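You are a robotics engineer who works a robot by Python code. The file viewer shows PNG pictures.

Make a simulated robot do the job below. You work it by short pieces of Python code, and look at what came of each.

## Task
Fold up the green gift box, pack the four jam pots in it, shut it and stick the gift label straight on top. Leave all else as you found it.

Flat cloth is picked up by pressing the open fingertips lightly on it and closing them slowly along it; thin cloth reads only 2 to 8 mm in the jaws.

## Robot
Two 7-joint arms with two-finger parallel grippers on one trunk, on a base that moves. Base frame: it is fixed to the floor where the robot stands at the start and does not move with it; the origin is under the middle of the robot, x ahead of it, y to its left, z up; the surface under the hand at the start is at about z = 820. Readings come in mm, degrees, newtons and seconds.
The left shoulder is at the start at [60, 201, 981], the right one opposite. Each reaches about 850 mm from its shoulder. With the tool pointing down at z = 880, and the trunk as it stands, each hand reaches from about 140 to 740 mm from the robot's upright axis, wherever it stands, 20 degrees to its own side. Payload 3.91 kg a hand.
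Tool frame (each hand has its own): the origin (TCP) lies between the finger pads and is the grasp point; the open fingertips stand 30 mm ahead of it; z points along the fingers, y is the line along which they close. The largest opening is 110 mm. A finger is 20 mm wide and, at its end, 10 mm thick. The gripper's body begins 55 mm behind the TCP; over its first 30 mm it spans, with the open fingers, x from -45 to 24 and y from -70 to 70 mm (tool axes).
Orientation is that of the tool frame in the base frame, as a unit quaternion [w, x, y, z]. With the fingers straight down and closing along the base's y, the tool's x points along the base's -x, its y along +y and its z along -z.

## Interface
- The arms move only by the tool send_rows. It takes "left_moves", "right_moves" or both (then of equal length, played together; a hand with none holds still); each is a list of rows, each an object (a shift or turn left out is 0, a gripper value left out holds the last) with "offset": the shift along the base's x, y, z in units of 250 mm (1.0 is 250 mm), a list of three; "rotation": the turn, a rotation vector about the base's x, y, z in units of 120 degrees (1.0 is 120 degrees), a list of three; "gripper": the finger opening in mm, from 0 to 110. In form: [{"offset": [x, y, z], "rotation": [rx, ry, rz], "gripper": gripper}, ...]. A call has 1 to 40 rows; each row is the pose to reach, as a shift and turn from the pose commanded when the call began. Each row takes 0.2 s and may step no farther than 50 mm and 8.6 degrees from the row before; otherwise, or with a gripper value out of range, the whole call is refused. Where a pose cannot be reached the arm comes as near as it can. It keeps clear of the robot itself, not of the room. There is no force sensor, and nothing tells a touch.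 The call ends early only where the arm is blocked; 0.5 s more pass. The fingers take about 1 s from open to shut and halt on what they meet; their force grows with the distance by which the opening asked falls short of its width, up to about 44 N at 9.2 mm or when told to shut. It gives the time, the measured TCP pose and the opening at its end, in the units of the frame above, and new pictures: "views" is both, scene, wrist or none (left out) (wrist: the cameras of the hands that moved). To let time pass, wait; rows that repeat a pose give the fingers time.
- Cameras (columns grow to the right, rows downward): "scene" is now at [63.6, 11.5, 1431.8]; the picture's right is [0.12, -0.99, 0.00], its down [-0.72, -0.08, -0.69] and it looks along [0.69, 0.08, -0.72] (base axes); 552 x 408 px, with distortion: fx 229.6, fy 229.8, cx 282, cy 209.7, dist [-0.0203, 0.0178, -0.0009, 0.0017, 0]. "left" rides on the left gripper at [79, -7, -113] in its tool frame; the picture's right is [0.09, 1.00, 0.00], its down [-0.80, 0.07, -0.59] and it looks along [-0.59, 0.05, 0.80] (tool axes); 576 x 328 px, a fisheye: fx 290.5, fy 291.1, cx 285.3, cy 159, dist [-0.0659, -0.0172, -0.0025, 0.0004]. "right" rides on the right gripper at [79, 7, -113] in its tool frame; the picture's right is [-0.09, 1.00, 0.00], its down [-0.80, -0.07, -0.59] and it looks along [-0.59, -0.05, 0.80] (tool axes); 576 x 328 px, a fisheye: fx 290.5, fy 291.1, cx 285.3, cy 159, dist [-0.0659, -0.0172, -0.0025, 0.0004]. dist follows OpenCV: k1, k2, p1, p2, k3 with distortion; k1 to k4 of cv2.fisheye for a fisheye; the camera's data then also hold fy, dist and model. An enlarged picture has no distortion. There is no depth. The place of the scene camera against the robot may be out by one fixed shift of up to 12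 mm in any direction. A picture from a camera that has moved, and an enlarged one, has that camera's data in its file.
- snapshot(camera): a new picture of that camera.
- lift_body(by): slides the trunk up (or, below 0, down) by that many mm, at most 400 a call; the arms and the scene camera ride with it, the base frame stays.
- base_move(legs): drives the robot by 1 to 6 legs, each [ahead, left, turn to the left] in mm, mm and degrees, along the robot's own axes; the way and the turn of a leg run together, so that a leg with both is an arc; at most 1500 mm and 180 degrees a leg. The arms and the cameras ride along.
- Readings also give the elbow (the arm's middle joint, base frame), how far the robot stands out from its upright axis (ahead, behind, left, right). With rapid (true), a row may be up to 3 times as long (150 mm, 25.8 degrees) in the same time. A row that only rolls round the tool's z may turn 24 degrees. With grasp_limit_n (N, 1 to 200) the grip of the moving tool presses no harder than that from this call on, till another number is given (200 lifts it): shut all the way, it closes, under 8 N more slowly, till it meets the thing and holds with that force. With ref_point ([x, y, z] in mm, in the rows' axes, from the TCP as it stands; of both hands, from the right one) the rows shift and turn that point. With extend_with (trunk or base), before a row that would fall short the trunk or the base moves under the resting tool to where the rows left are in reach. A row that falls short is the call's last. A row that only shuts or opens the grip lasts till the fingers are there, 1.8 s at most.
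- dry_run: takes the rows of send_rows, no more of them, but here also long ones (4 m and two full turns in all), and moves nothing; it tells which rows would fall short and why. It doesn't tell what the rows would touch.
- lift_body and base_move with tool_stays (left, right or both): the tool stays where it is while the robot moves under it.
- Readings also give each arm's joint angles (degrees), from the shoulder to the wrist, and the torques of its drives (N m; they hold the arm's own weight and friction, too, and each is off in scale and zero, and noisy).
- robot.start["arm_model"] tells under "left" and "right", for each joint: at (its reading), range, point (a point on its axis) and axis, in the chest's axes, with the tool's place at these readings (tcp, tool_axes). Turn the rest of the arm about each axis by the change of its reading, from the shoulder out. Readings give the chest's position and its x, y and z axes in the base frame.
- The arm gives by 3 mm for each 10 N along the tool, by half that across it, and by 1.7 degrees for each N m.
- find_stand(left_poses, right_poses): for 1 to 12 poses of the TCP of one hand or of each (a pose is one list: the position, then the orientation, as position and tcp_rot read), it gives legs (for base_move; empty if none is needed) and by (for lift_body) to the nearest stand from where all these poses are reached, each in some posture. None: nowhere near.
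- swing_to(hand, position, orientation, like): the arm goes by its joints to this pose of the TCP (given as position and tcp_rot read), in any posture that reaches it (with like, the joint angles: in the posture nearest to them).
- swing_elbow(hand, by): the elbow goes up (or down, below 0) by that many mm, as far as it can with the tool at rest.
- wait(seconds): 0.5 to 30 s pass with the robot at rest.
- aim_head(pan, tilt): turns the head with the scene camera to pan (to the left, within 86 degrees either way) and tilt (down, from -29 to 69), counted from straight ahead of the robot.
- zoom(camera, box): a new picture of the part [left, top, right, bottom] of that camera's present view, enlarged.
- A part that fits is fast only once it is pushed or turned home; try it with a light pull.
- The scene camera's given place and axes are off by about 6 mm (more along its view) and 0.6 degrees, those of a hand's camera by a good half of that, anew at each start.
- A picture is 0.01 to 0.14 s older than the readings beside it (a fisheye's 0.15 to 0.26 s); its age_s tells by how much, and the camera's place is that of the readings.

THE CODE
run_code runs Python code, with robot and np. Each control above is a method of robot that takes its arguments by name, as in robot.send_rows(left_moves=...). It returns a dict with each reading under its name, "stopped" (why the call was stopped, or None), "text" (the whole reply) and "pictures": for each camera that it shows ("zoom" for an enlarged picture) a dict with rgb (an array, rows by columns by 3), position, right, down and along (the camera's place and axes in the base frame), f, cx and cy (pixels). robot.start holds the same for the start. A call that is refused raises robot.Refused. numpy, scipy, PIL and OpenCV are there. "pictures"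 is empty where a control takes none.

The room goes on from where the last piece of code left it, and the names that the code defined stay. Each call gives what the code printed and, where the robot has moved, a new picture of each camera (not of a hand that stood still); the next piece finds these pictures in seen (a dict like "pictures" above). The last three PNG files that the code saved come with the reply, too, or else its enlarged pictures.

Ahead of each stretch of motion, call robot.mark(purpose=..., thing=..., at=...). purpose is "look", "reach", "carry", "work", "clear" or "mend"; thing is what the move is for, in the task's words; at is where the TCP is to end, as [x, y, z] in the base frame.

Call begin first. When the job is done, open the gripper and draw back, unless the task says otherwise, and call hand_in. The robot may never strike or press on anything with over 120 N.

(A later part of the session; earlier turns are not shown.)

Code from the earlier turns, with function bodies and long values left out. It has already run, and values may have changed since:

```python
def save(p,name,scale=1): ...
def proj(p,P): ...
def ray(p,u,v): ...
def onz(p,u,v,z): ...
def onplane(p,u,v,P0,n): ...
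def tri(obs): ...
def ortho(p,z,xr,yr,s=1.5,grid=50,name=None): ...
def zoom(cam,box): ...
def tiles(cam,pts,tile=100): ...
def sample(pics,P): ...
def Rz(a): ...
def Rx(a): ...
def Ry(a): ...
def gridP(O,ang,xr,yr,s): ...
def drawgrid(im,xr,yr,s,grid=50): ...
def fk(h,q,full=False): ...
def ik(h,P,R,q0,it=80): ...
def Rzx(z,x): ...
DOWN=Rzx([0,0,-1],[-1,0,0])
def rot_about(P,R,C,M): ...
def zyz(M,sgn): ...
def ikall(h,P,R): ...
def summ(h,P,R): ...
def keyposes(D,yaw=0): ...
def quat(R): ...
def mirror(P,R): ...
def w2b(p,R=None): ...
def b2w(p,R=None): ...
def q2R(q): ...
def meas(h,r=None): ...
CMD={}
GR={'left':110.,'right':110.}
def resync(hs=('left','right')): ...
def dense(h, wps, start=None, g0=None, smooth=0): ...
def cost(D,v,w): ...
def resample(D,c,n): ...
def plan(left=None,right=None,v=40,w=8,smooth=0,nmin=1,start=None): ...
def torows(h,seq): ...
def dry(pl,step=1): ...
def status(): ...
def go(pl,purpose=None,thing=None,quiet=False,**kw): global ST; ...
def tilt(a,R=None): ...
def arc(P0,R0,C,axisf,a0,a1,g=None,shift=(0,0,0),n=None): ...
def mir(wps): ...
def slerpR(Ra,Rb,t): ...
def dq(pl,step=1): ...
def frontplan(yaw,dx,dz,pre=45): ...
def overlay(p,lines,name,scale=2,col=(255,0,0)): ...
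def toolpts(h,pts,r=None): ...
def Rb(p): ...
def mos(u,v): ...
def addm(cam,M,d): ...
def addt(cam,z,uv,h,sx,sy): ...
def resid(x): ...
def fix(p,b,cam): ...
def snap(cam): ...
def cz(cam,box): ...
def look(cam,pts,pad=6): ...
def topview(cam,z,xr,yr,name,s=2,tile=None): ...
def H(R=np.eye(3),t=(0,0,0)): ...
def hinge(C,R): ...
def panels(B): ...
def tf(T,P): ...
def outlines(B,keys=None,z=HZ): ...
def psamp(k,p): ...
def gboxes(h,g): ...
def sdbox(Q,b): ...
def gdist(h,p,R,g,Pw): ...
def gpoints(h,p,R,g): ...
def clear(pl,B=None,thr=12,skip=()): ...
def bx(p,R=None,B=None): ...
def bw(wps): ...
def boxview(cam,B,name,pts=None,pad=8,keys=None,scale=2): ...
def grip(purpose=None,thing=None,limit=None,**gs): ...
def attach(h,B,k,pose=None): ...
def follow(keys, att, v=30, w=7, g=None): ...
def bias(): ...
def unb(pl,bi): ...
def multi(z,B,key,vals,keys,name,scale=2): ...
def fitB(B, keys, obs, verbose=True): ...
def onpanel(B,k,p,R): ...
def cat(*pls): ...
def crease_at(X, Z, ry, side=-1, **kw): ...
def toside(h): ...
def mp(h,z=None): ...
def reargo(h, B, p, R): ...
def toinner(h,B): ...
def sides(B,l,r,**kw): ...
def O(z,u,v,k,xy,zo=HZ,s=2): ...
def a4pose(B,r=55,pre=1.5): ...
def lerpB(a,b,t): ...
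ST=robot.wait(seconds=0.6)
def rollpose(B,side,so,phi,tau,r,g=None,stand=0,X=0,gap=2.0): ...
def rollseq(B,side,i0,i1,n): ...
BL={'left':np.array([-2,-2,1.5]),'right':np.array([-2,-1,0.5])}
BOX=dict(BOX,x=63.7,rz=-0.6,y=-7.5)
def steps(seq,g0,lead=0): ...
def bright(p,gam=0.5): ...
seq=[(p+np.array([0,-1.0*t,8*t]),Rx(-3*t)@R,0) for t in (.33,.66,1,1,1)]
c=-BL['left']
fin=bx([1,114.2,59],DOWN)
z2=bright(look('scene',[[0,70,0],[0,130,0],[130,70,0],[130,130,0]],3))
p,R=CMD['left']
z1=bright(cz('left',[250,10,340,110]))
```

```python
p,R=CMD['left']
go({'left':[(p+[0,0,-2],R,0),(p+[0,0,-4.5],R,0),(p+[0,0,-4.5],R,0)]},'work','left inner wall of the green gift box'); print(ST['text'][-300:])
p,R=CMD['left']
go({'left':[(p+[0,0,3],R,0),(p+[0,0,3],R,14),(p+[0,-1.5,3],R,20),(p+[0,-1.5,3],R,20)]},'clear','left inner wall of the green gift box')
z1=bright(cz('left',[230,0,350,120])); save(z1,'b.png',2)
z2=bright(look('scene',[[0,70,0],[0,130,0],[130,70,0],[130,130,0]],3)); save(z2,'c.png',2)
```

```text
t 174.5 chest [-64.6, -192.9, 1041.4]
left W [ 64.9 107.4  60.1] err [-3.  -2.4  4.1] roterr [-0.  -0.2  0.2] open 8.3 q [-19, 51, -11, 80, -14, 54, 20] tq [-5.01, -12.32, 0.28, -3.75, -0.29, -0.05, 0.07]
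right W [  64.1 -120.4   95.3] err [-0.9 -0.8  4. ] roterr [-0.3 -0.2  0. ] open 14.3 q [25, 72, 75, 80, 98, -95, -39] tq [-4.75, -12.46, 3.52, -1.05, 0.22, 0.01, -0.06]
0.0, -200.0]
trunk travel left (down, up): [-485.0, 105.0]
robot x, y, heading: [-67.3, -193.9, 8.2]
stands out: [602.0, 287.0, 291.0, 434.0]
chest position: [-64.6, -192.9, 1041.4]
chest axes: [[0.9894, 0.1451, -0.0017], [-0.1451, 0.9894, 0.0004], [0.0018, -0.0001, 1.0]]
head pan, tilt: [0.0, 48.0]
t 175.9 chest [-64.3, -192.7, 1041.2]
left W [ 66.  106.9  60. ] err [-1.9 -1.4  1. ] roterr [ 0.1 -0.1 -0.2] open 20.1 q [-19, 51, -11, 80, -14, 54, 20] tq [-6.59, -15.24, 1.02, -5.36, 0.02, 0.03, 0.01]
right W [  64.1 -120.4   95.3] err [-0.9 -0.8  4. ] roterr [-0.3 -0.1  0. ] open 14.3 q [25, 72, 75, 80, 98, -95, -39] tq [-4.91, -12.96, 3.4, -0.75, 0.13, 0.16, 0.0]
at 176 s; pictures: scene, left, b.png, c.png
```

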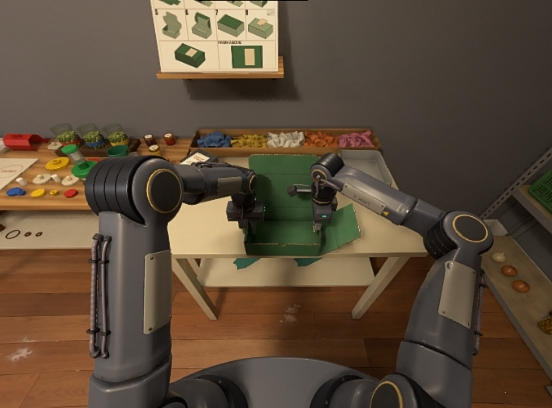

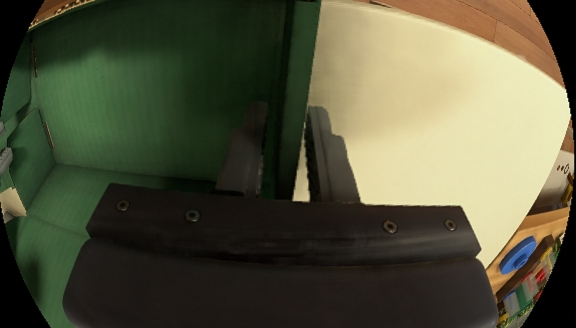

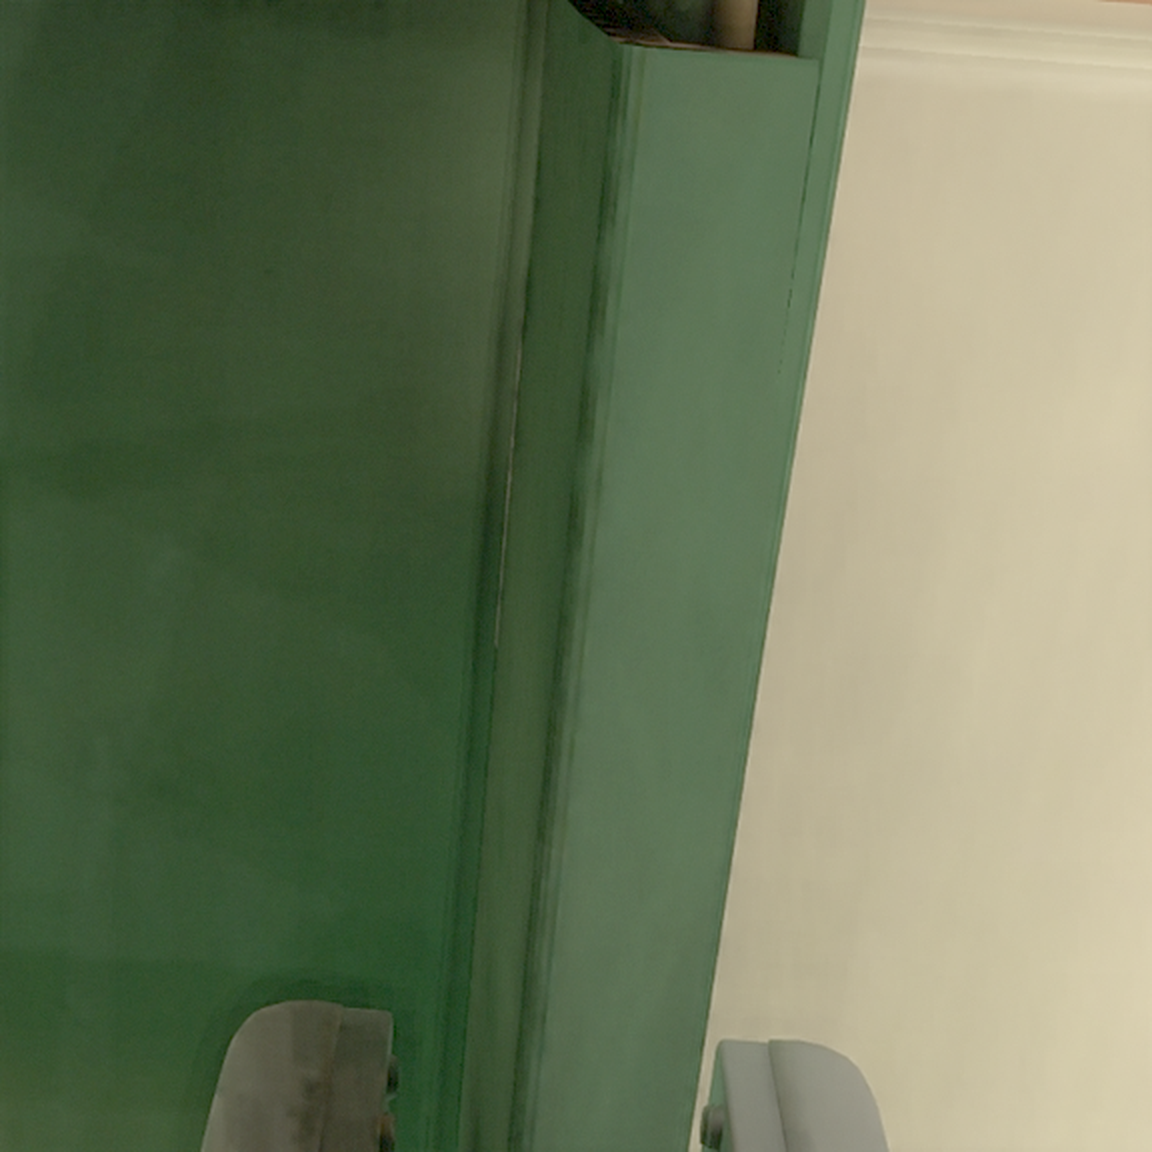

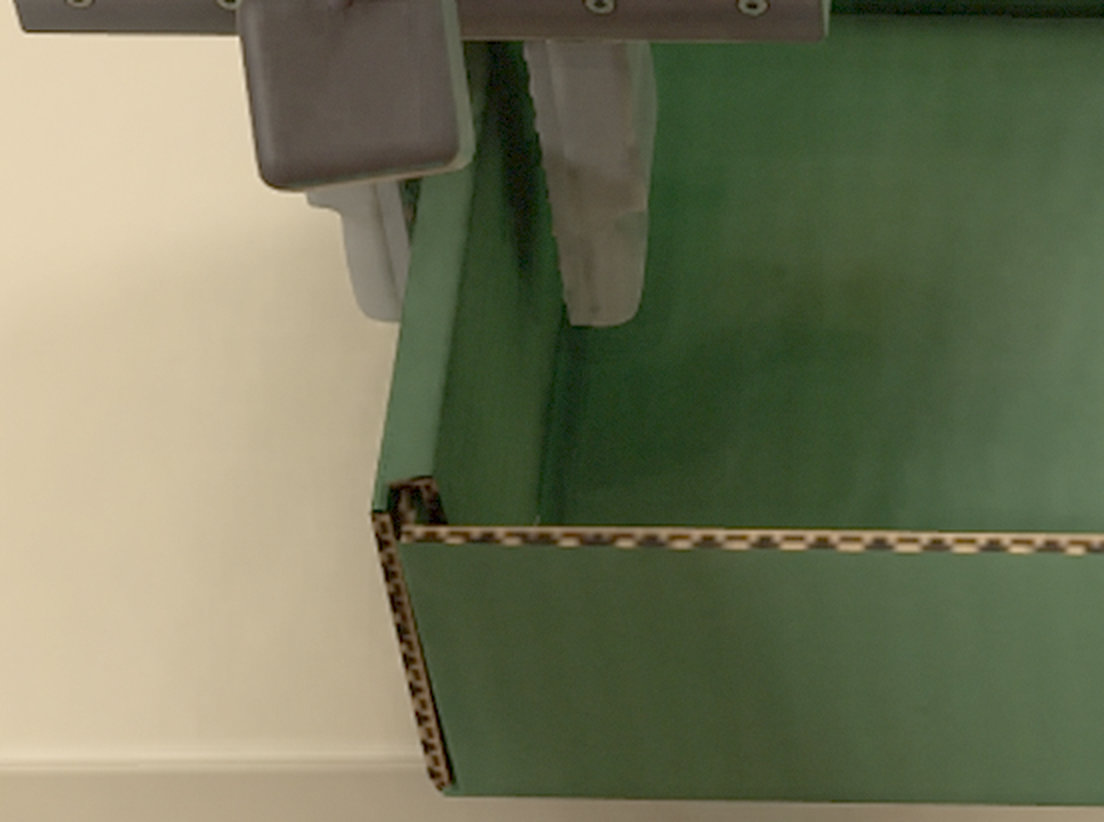

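```python
p,R=CMD['left']
go({'left':[(p+[0,1,0],R,0)]},'work','left side wall of the green gift box',quiet=True,grasp_limit_n=22)
BOX=dict(BOX,x=64.5,y=-7.3,rz=-0.8,soL=90,ssL=82,siL=98,feL=90,reL=90,soR=41)
w0=rollpose(BOX,'R',41,0,47,40,52,stand=14)[0]; p,R=CMD['right']
pla=plan(right=[(p+[0,0,35],R,14.4),([50,-175,175],slerpR(R,w0[1],.2),25),([45,-275,175],slerpR(R,w0[1],.65),45),(w0[0]-62*w0[1][:,2]+[-5,0,3],slerpR(R,w0[1],.97),52),(w0[0]-22*w0[1][:,2],w0[1],52),w0],smooth=10,w=8.2)
clear(pla,dict(BOX,back=84)); d=dq(pla); print(d)
```

```text
clear(14 rows): right-f+-siR 8.8@13
OK
at 177 s; pictures: scene, left
```

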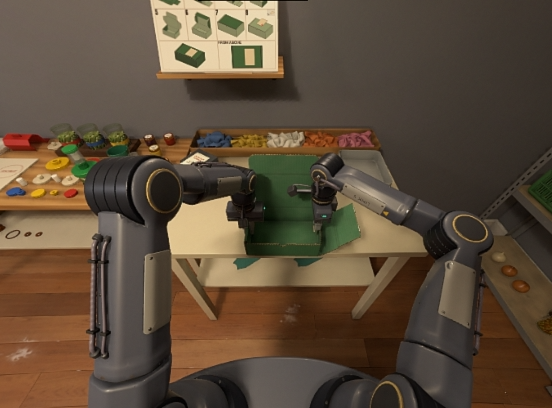

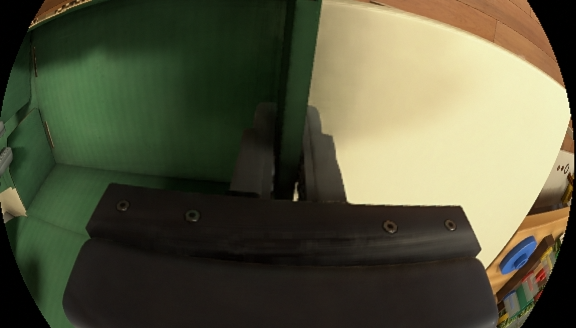

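```python
go(pla,'reach','right side wall of the green gift box')
zr=cz('right',[130,0,460,200]); multi(zr,BOX,['soR'],[36,41,46],['soR','siR','feR','reR','front','back','base'],'b.png',2)
zs=boxview('scene',BOX,'a.png',pts=[[-50,-300,0],[-50,200,0],[150,0,290]]);
```

```text
t 180.9 chest [-64.4, -193.1, 1042.3]
left W [ 65.8 105.3  61. ] err [-2.1 -3.9  2. ] roterr [ 0.   0.  -0.2] open 8.7 q [-19, 51, -11, 80, -14, 54, 20] tq [-6.24, -14.6, 0.66, -4.8, -0.16, -0.01, 0.04]
right W [  59.4 -272.9   64.8] err [-1.4  0.4  0.9] roterr [ 0.3 -0.  -0.3] open 51.8 q [58, 92, 104, 72, 110, -94, -162] tq [-5.19, -16.05, 5.31, 2.48, 0.78, 0.27, 0.0]
at 181 s; pictures: scene, right, b.png, a.png
```

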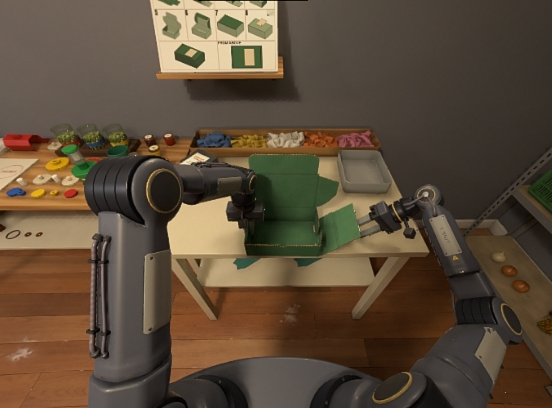

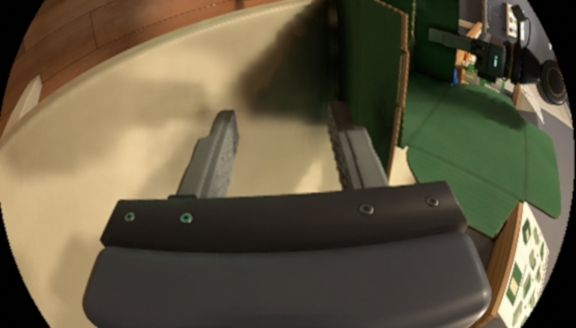

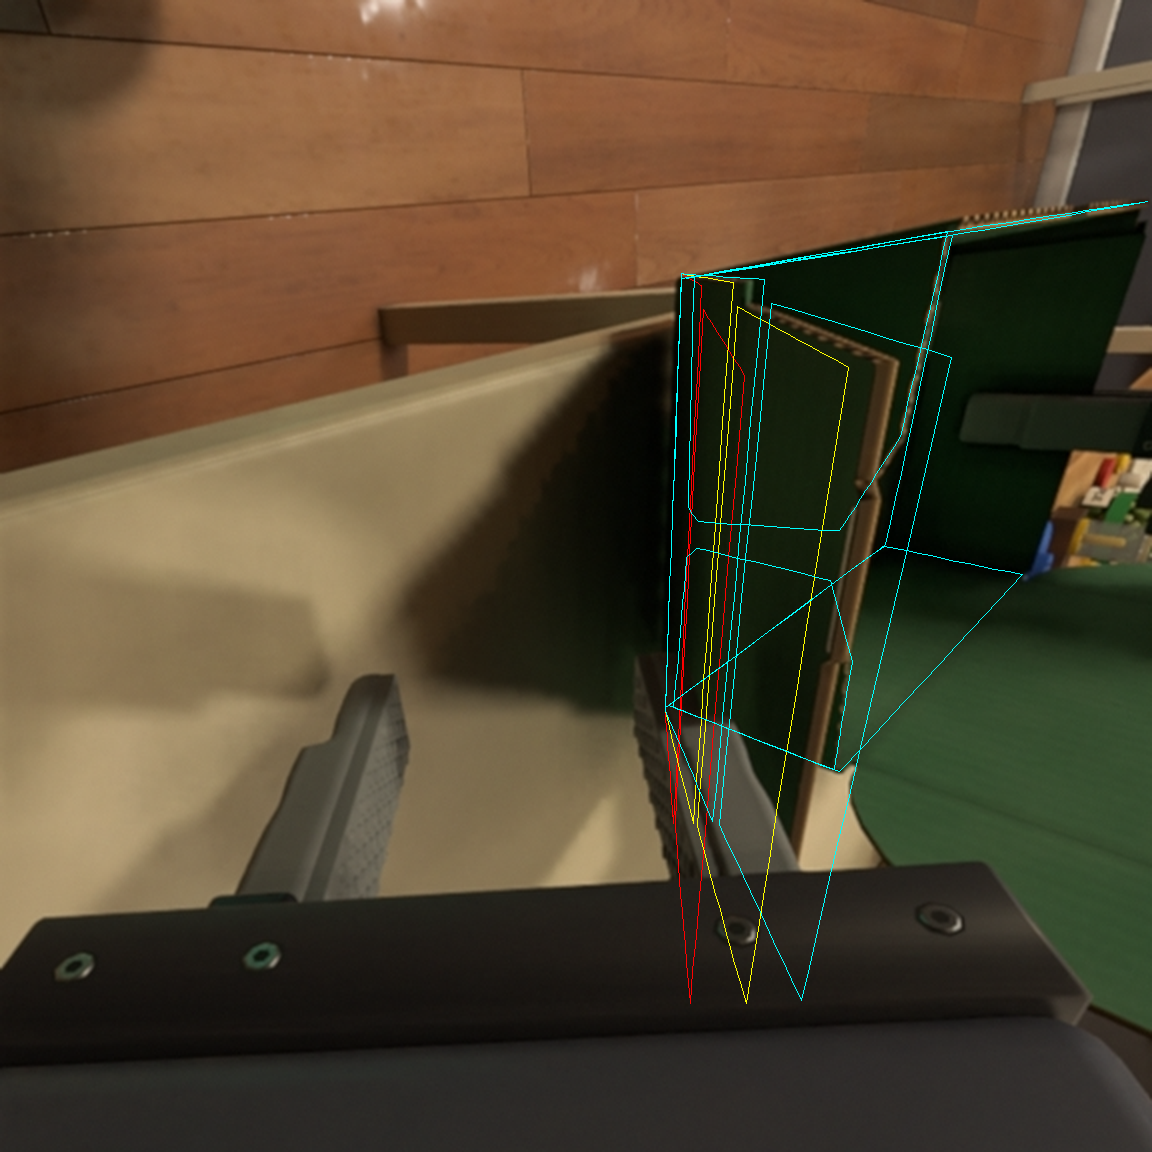

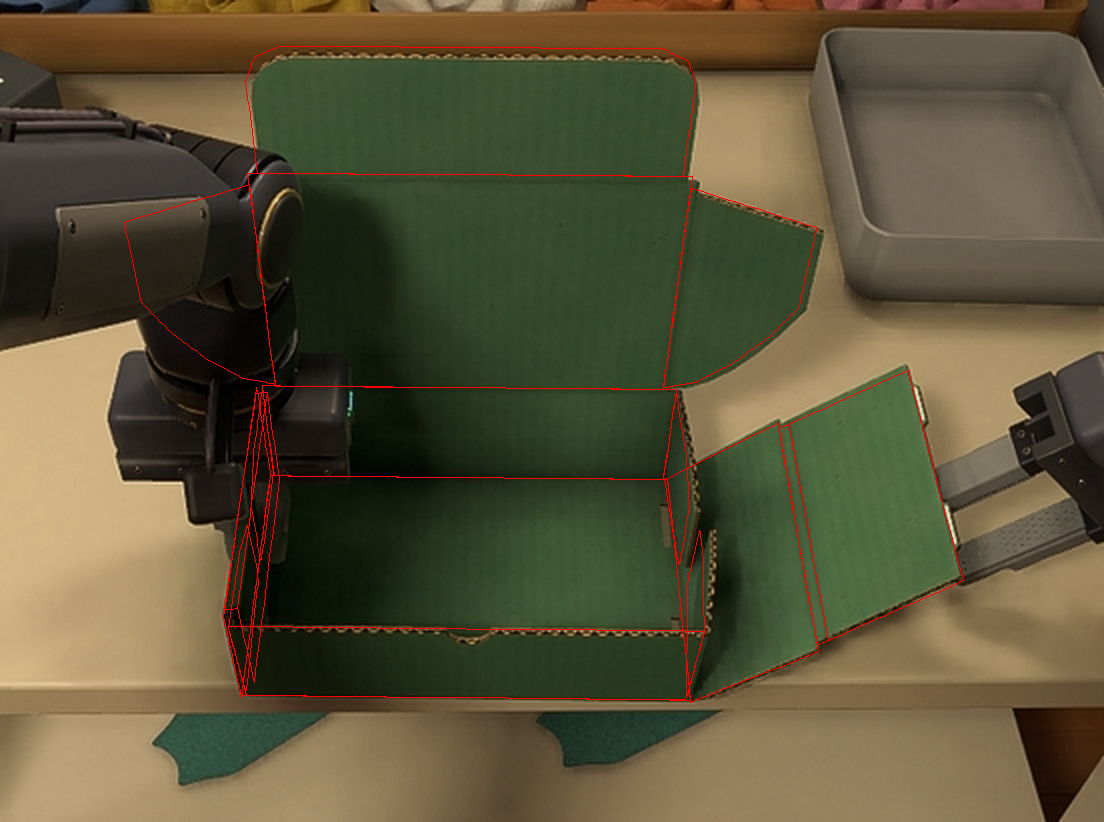

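```python
BOX=dict(BOX,y=-9,soR=43)
KEY=np.array([[43,0,47,40,52],[65,5,33,40,52],[89,16,25,40,52],[89,50,25,40,52],[89.5,90,25,40,50],[90,115,22,46,0],[90,140,15,50,0],[90,162,6,48,0],[90,174,0,46,0]])
BL['right']=np.array([-1.5,-0.5,0.5])
seq,Bs=rollseq(BOX,'R',0,3,11); s2,Bs2=rollseq(BOX,'R',3,6,9); s3,Bs3=rollseq(BOX,'R',6,8,7)
allb=Bs+Bs2+Bs3; clear({'right':seq+s2+s3},lambda i:allb[i],thr=8,skip=('siR','ssR','soR','feR','reR'))
d=dq(unb({'right':seq+s2+s3},BL)); print(d)
if d=='OK':
    go(unb({'right':seq+steps(s2,52)},BL),'work','right side wall of the green gift box')
    zr=bright(cz('right',[130,0,460,200]),.7); multi(zr,Bs2[-1],['lid'],[0],['soR','ssR','siR','front','base'],'b.png',2)
    zs=boxview('scene',Bs2[-1],'a.png',pts=[[-50,-200,0],[-50,200,0],[150,0,150]]);
```

```text
clear(27 rows): all > 8
OK
t 185.3 chest [-64.3, -192.6, 1042.6]
left W [ 65.4 105.3  61.1] err [-2.5 -4.   2.1] roterr [ 0.1 -0.  -0.2] open 8.7 q [-19, 51, -11, 80, -14, 54, 20] tq [-6.74, -14.82, 1.15, -4.44, 0.16, -0.09, 0.04]
right W [  63.4 -116.2   67.4] err [-1.1  0.2  1. ] roterr [ 0.4 -0.   0.2] open 44.3 q [35, 83, 87, 84, 94, -91, -131] tq [-4.92, -15.14, 5.01, -0.25, -0.26, -0.09, -0.03]
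at 185 s; pictures: scene, right, b.png, a.png
```

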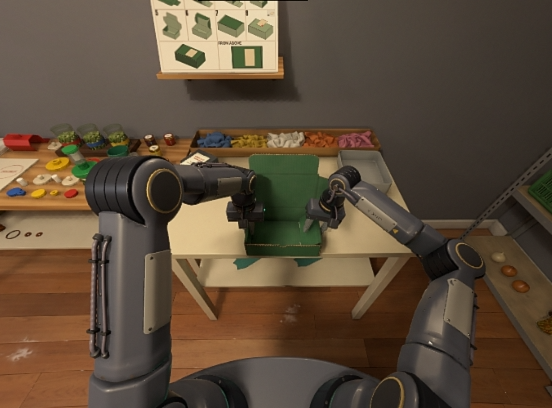

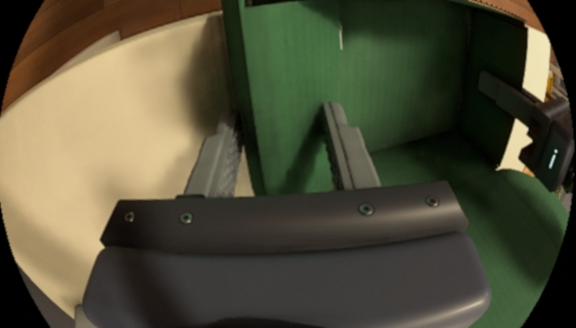

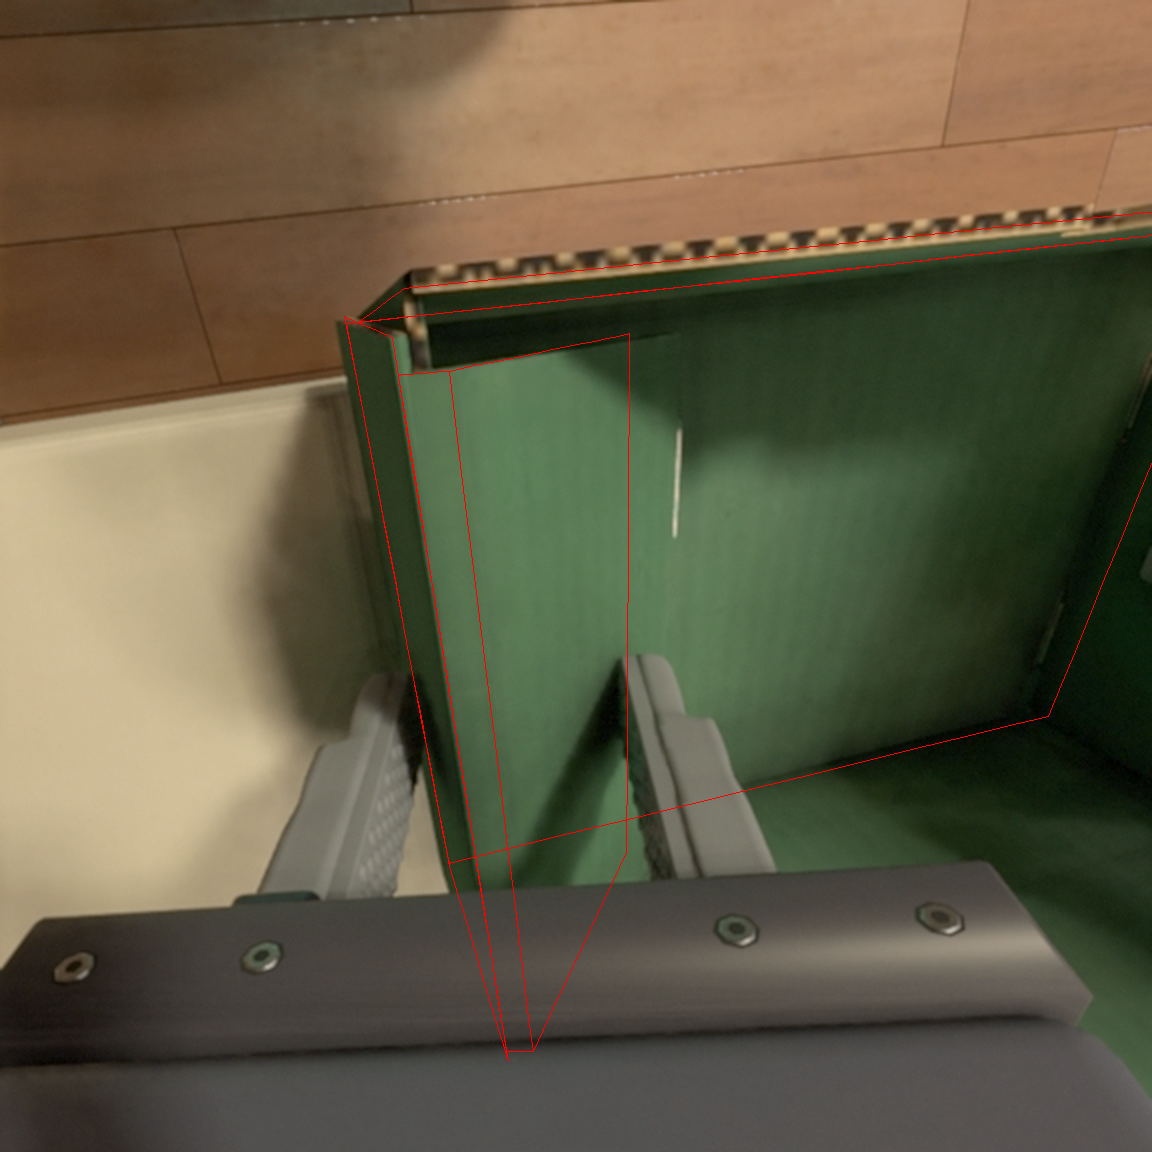

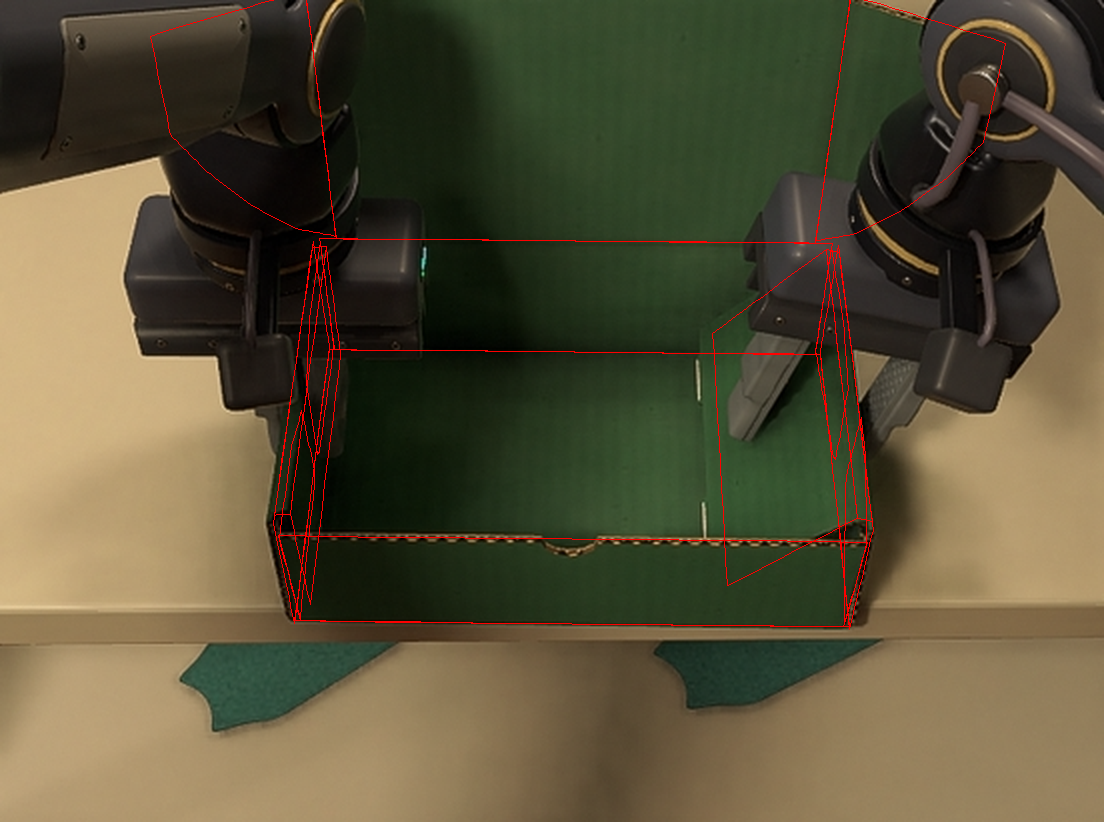

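```python
status()
import inspect
print(KEY); print(BL); print(BOX)
z=snap('scene'); save(z,'a_scene.png',2)
z=snap('right'); save(z,'a_right.png',2)
z=snap('left'); save(z,'a_left.png',2)
```

```text
left W [ 65.4 105.3  61.1] err [-2.5 -4.   2.1] roterr [ 0.1 -0.  -0.2] open 8.7 q [-19, 51, -11, 80, -14, 54, 20] tq [-6.74, -14.82, 1.15, -4.44, 0.16, -0.09, 0.04]
right W [  63.4 -116.2   67.4] err [-1.1  0.2  1. ] roterr [ 0.4 -0.   0.2] open 44.3 q [35, 83, 87, 84, 94, -91, -131] tq [-4.92, -15.14, 5.01, -0.25, -0.26, -0.09, -0.03]
[[ 43.    0.   47.   40.   52. ]
 [ 65.    5.   33.   40.   52. ]
 [ 89.   16.   25.   40.   52. ]
 [ 89.   50.   25.   40.   52. ]
 [ 89.5  90.   25.   40.   50. ]
 [ 90.  115.   22.   46.    0. ]
 [ 90.  140.   15.   50.    0. ]
 [ 90.  162.    6.   48.    0. ]
 [ 90.  174.    0.   46.    0. ]]
{'left': array([-2. , -2.5,  1. ]), 'right': array([-1.5, -0.5,  0.5])}
{'x': 64.5, 'y': -9, 'rz': -0.8, 'front': 85.5, 'back': 87, 'lid': 0, 'feL': 90, 'reL': 90, 'feR': 85, 'reR': 88, 'soL': 90, 'soR': 43, 'z': 0, 'ssL': 82, 'siL': 98}
at 185 s; pictures: a_scene.png, a_right.png, a_left.png
```

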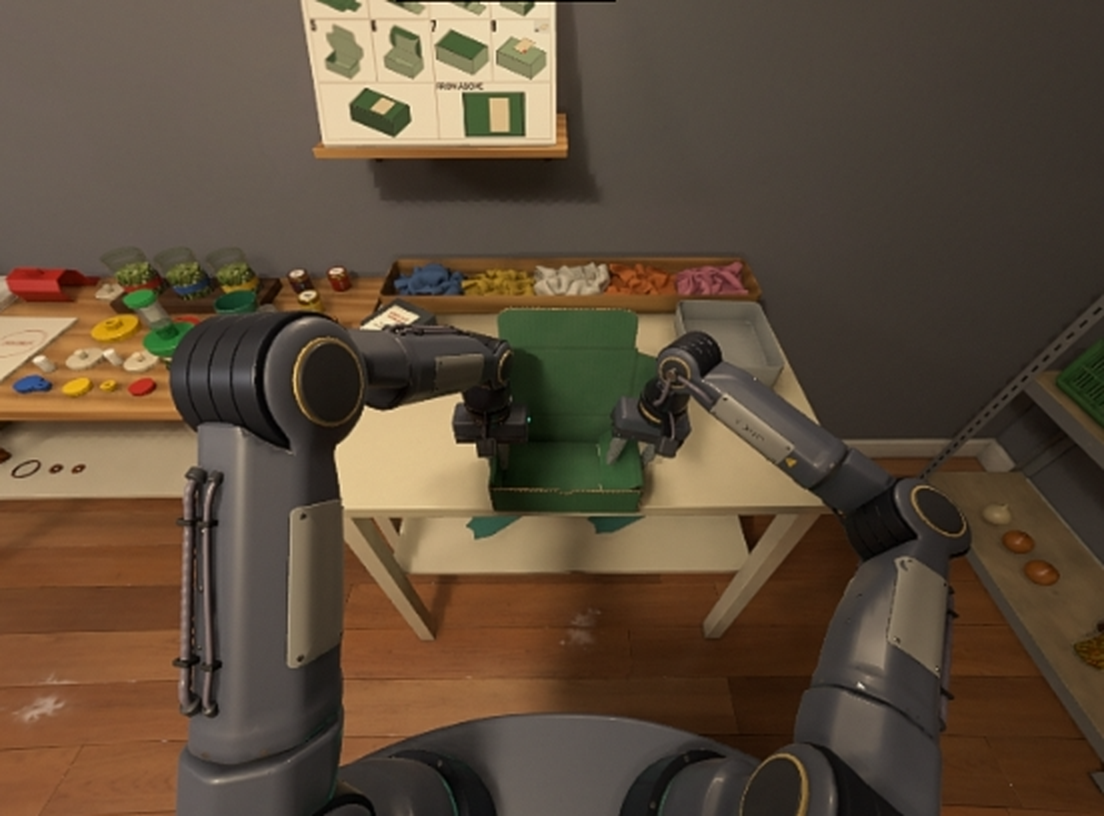

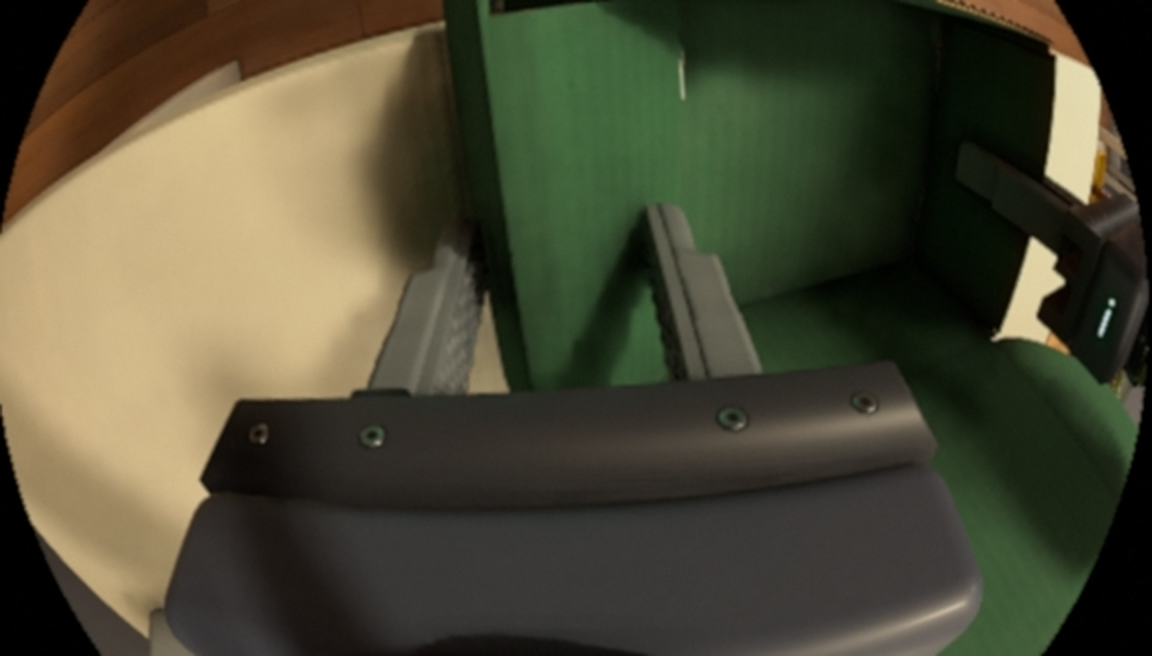

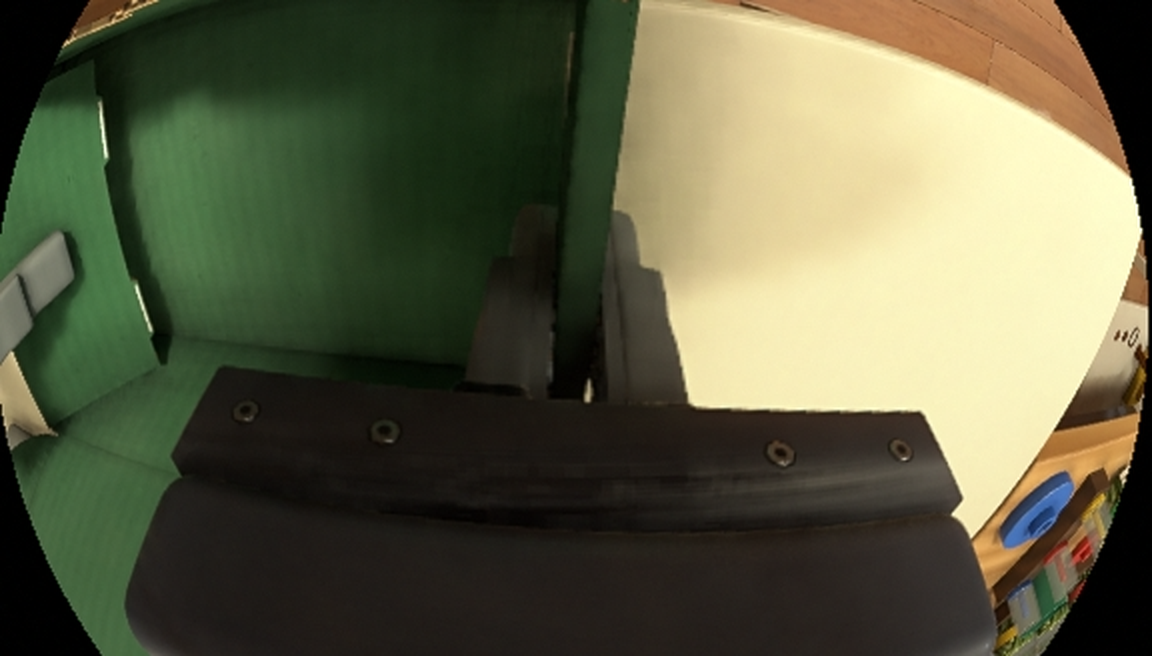

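```python
for s in steps(s3,GR['right'],lead=1): print(np.round(s[0],1), np.round(np.degrees(np.arccos(-s[1][2,2])),1), round(s[2],1))
print(GR, CMD['right'][0], bx([0,-114.2,61]))
```

```text
[  63.  -117.7   65.3] 12.4 33.0
[  63.  -118.6   63.9] 9.9 28.0
[  63.  -119.6   62.8] 7.3 24.1
[  62.9 -120.4   62.3] 5.1 24.1
[  62.9 -120.9   62.3] 3.4 18.5
[  62.9 -121.3   62.3] 1.7 18.5
[  62.9 -121.8   62.3] 0.0 18.5
{'left': 0, 'right': 42.54053572612873} [  64.49 -116.41   66.41] [  62.91 -123.19   61.  ]
at 185 s; pictures: none, as the robot has not moved
```

```python
seq=steps(s3,GR['right'],lead=1)
pl=unb({'right':seq},BL)
go(pl,'work','right side wall of the green gift box',grasp_limit_n=30)
z=snap('left'); save(bright(z,0.6) if False else z,'a_left.png',2)
```

```text
t 186.9 chest [-65.9, -191.3, 1040.7]
left W [ 65.5 105.5  61.1] err [-2.4 -3.8  2.1] roterr [ 0.1 -0.  -0.2] open 8.7 q [-19, 51, -11, 80, -14, 54, 20] tq [-6.3, -14.61, 1.23, -4.56, 0.19, -0.05, -0.02]
right W [  62.9 -119.5   63.4] err [-1.6  1.8  1.6] roterr [ 0.8 -0.1  0. ] open 20.5 q [28, 80, 81, 82, 90, -98, -127] tq [-4.6, -16.09, 3.73, -0.51, -0.68, -1.05, -0.02]
at 187 s; pictures: scene, right, a_left.png
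```

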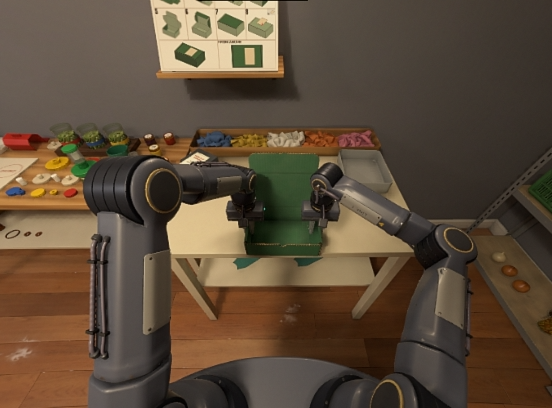

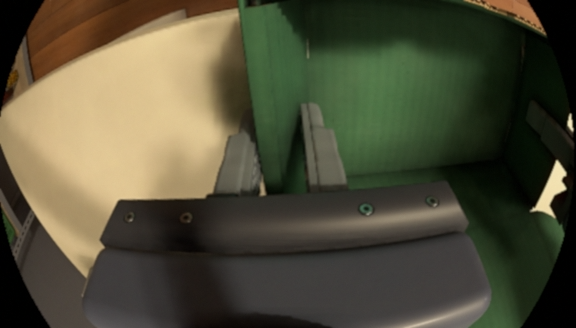

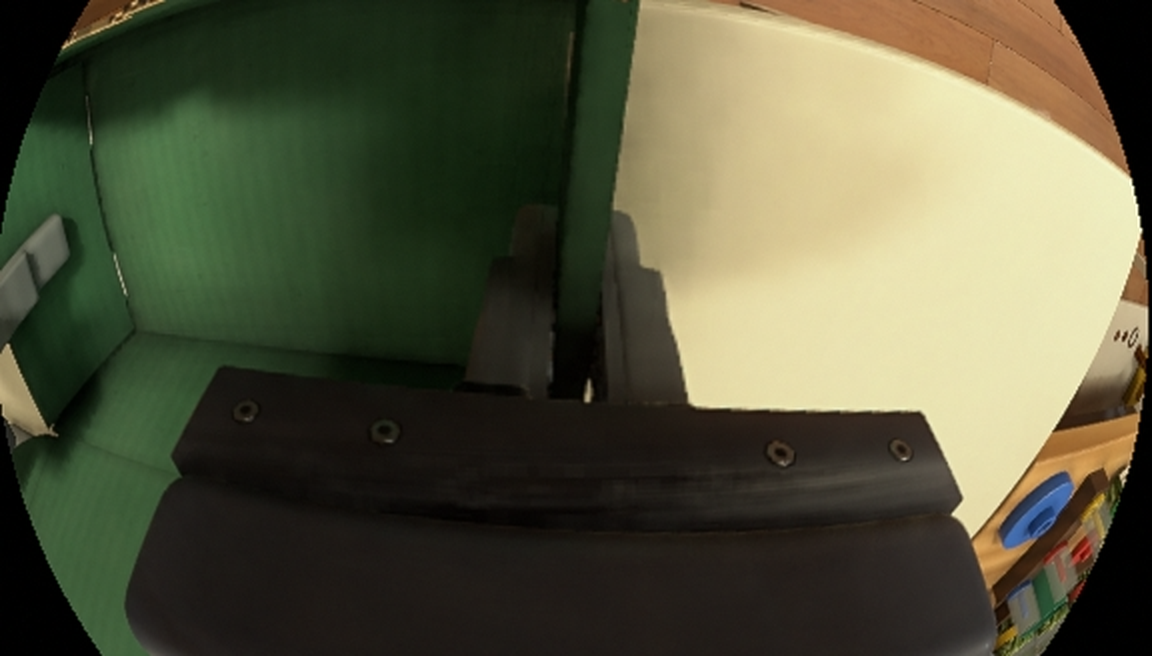

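```python
p,R=bx([0,-114.2,65],DOWN)
pl=unb(plan(right=[(p,R,0)],nmin=3),BL)
pl['right']=[(a,b,0) for a,b,c in pl['right']]
pl['right']+= [pl['right'][-1]]*2
go(pl,'work','right side wall of the green gift box',grasp_limit_n=40)
z=snap('left'); save(z,'a_left.png',2)
z=snap('right'); save(z,'a_right.png',2)
```

```text
t 188.0 chest [-65.6, -191.7, 1040.7]
left W [ 65.5 105.6  61.2] err [-2.4 -3.7  2.2] roterr [ 0.1 -0.  -0.3] open 8.7 q [-19, 51, -11, 80, -14, 54, 20] tq [-6.66, -13.91, 1.46, -5.09, 0.38, -0.06, 0.03]
right W [  62.8 -124.7   66.3] err [-1.6 -2.   1.8] roterr [-0.  -0.1 -0.2] open 8.4 q [28, 79, 80, 82, 90, -98, -127] tq [-7.05, -15.26, 5.29, 0.08, 0.48, 0.13, -0.12]
at 188 s; pictures: scene, right, a_left.png, a_right.png
```

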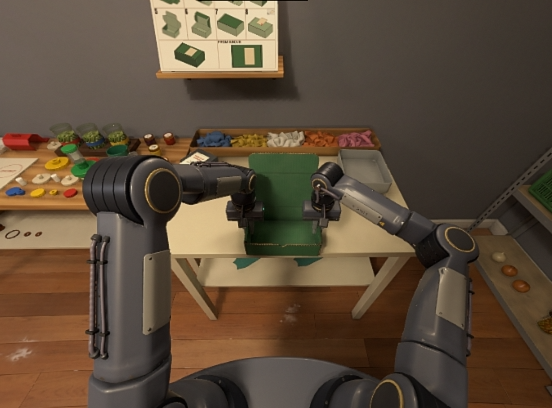

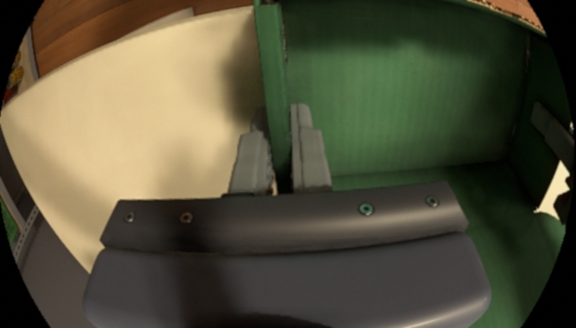

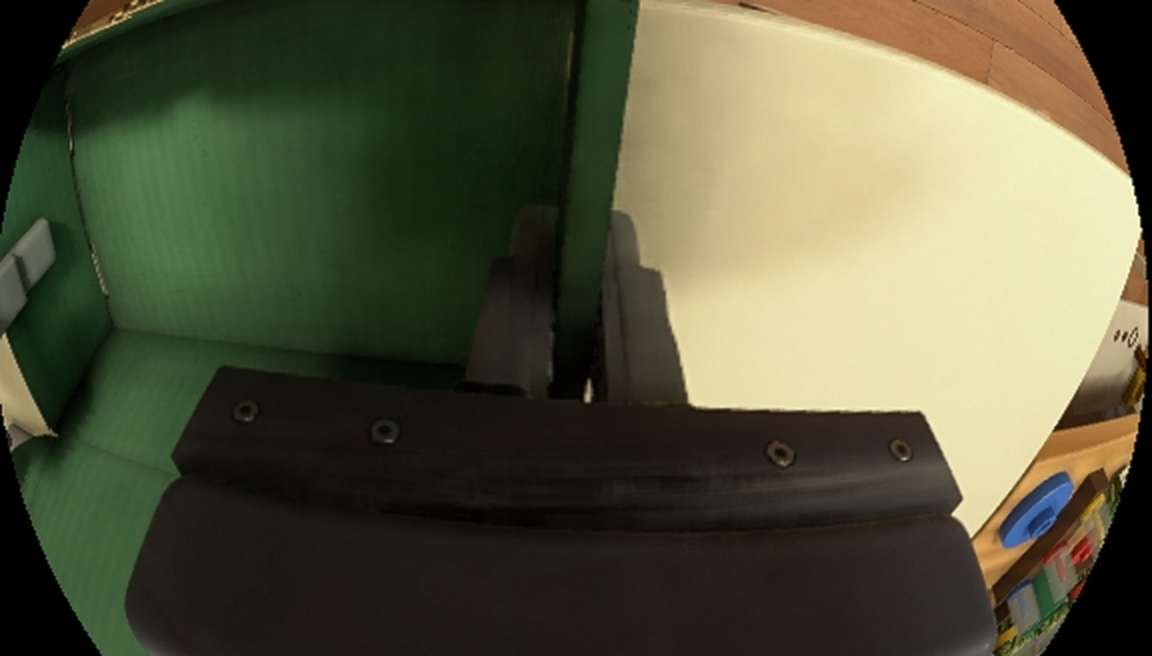

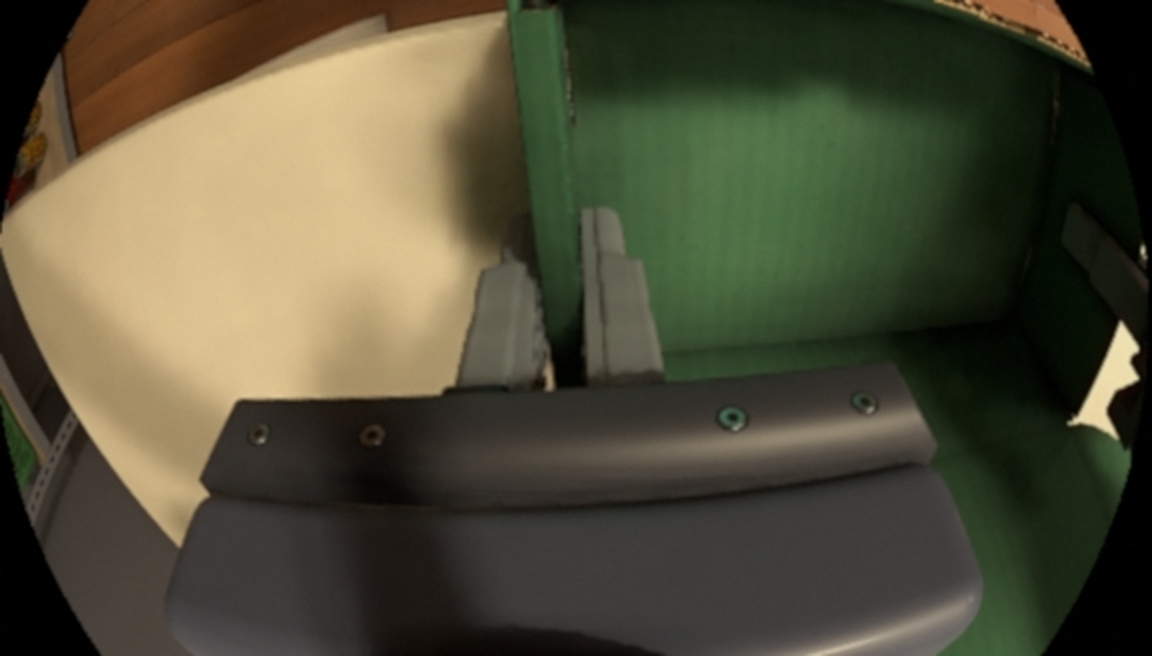

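```python
z0=cz('left',[10,10,110,170]); save(bright(z0,0.6),'a_before.png',1)
p,R=bx([0,-114.7,58],DOWN)
pl=unb(plan(right=[(p,R,0)],nmin=3),BL)
go(pl,'work','right side wall of the green gift box')
print(ST['text'])
z1=cz('left',[10,10,110,170]); save(bright(z1,0.6),'a_after.png',1)
```

```text
t 188.8 chest [-65.4, -192.1, 1039.9]
left W [ 65.4 105.6  61.1] err [-2.5 -3.7  2.1] roterr [ 0.1 -0.  -0.3] open 8.7 q [-19, 51, -11, 80, -14, 54, 20] tq [-6.53, -14.36, 1.37, -5.63, 0.27, -0.26, 0.02]
right W [  62.8 -124.6   66.2] err [-1.6 -1.4  8.7] roterr [-0.1 -0.1 -0.2] open 8.4 q [28, 79, 80, 82, 90, -98, -127] tq [-4.68, -8.64, 1.08, 0.17, 0.3, 0.6, -0.07]
time_s: 188.8
left_position: [460.0, -10.1, 881.1]
left_tcp_rot: [0.0, -0.065, 0.998, 0.001]
left_opening: 8.7
left_joint angles: [-19.2, 51.2, -11.0, 80.1, -13.8, 54.2, 19.6]
left_joint torques: [-6.53, -14.36, 1.37, -5.63, 0.27, -0.26, 0.02]
left_elbow: [209.6, 42.6, 1267.8]
right_position: [490.9, -238.2, 886.2]
right_tcp_rot: [0.001, -0.064, 0.998, -0.001]
right_opening: 8.4
right_joint angles: [27.6, 78.9, 80.2, 81.6, 90.1, -98.2, -126.9]
right_joint torques: [-4.68, -8.64, 1.08, 0.17, 0.3, 0.6, -0.07]
right_elbow: [336.9, -505.3, 1049.1]
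right joints allow a turn about the tool's z of: [300.0, -40.0]
trunk travel left (down, up): [-485.0, 105.0]
robot x, y, heading: [-67.3, -193.9, 8.2]
stands out: [600.0, 287.0, 291.0, 441.0]
chest position: [-65.4, -192.1, 1039.9]
chest axes: [[0.9894, 0.1451, -0.0015], [-0.1451, 0.9894, 0.0002], [0.0015, 0.0, 1.0]]
head pan, tilt: [0.0, 48.0]
at 189 s; pictures: scene, a_before.png, a_after.png
```

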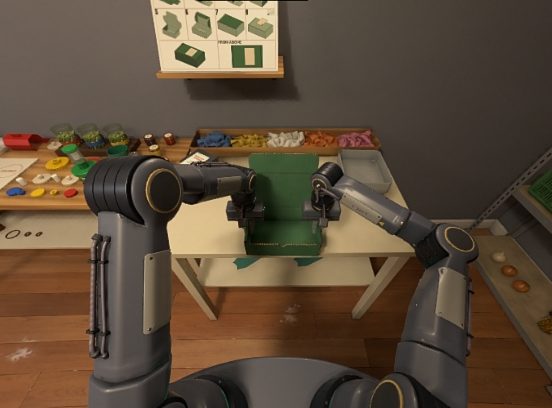

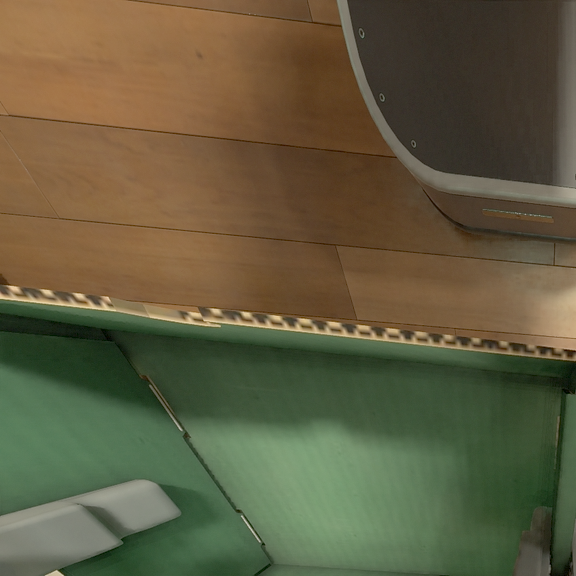

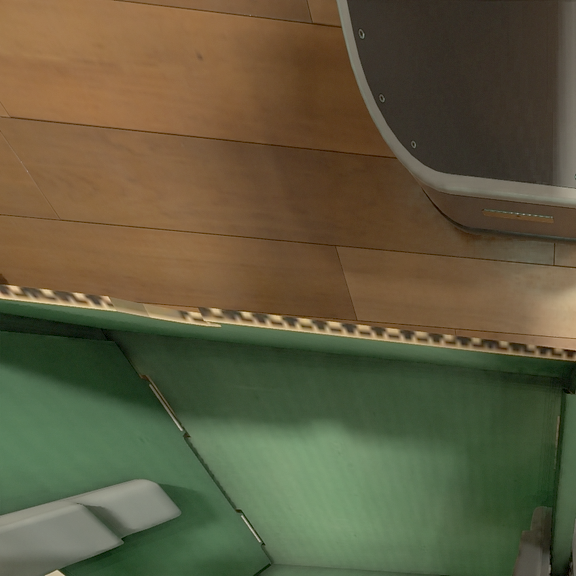

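```python
z1=look('left',[bx([-55,-110,0]),bx([-15,-110,10])],8); save(bright(z1,0.6),'a1.png',1)
z2=look('left',[bx([55,-110,0]),bx([15,-110,10])],8); save(bright(z2,0.6),'a2.png',1)
z3=look('right',[bx([-60,110,0]),bx([60,110,10])],8); save(bright(z3,0.5),'a3.png',1)
```

```text
at 189 s; pictures: a1.png, a2.png, a3.png
```

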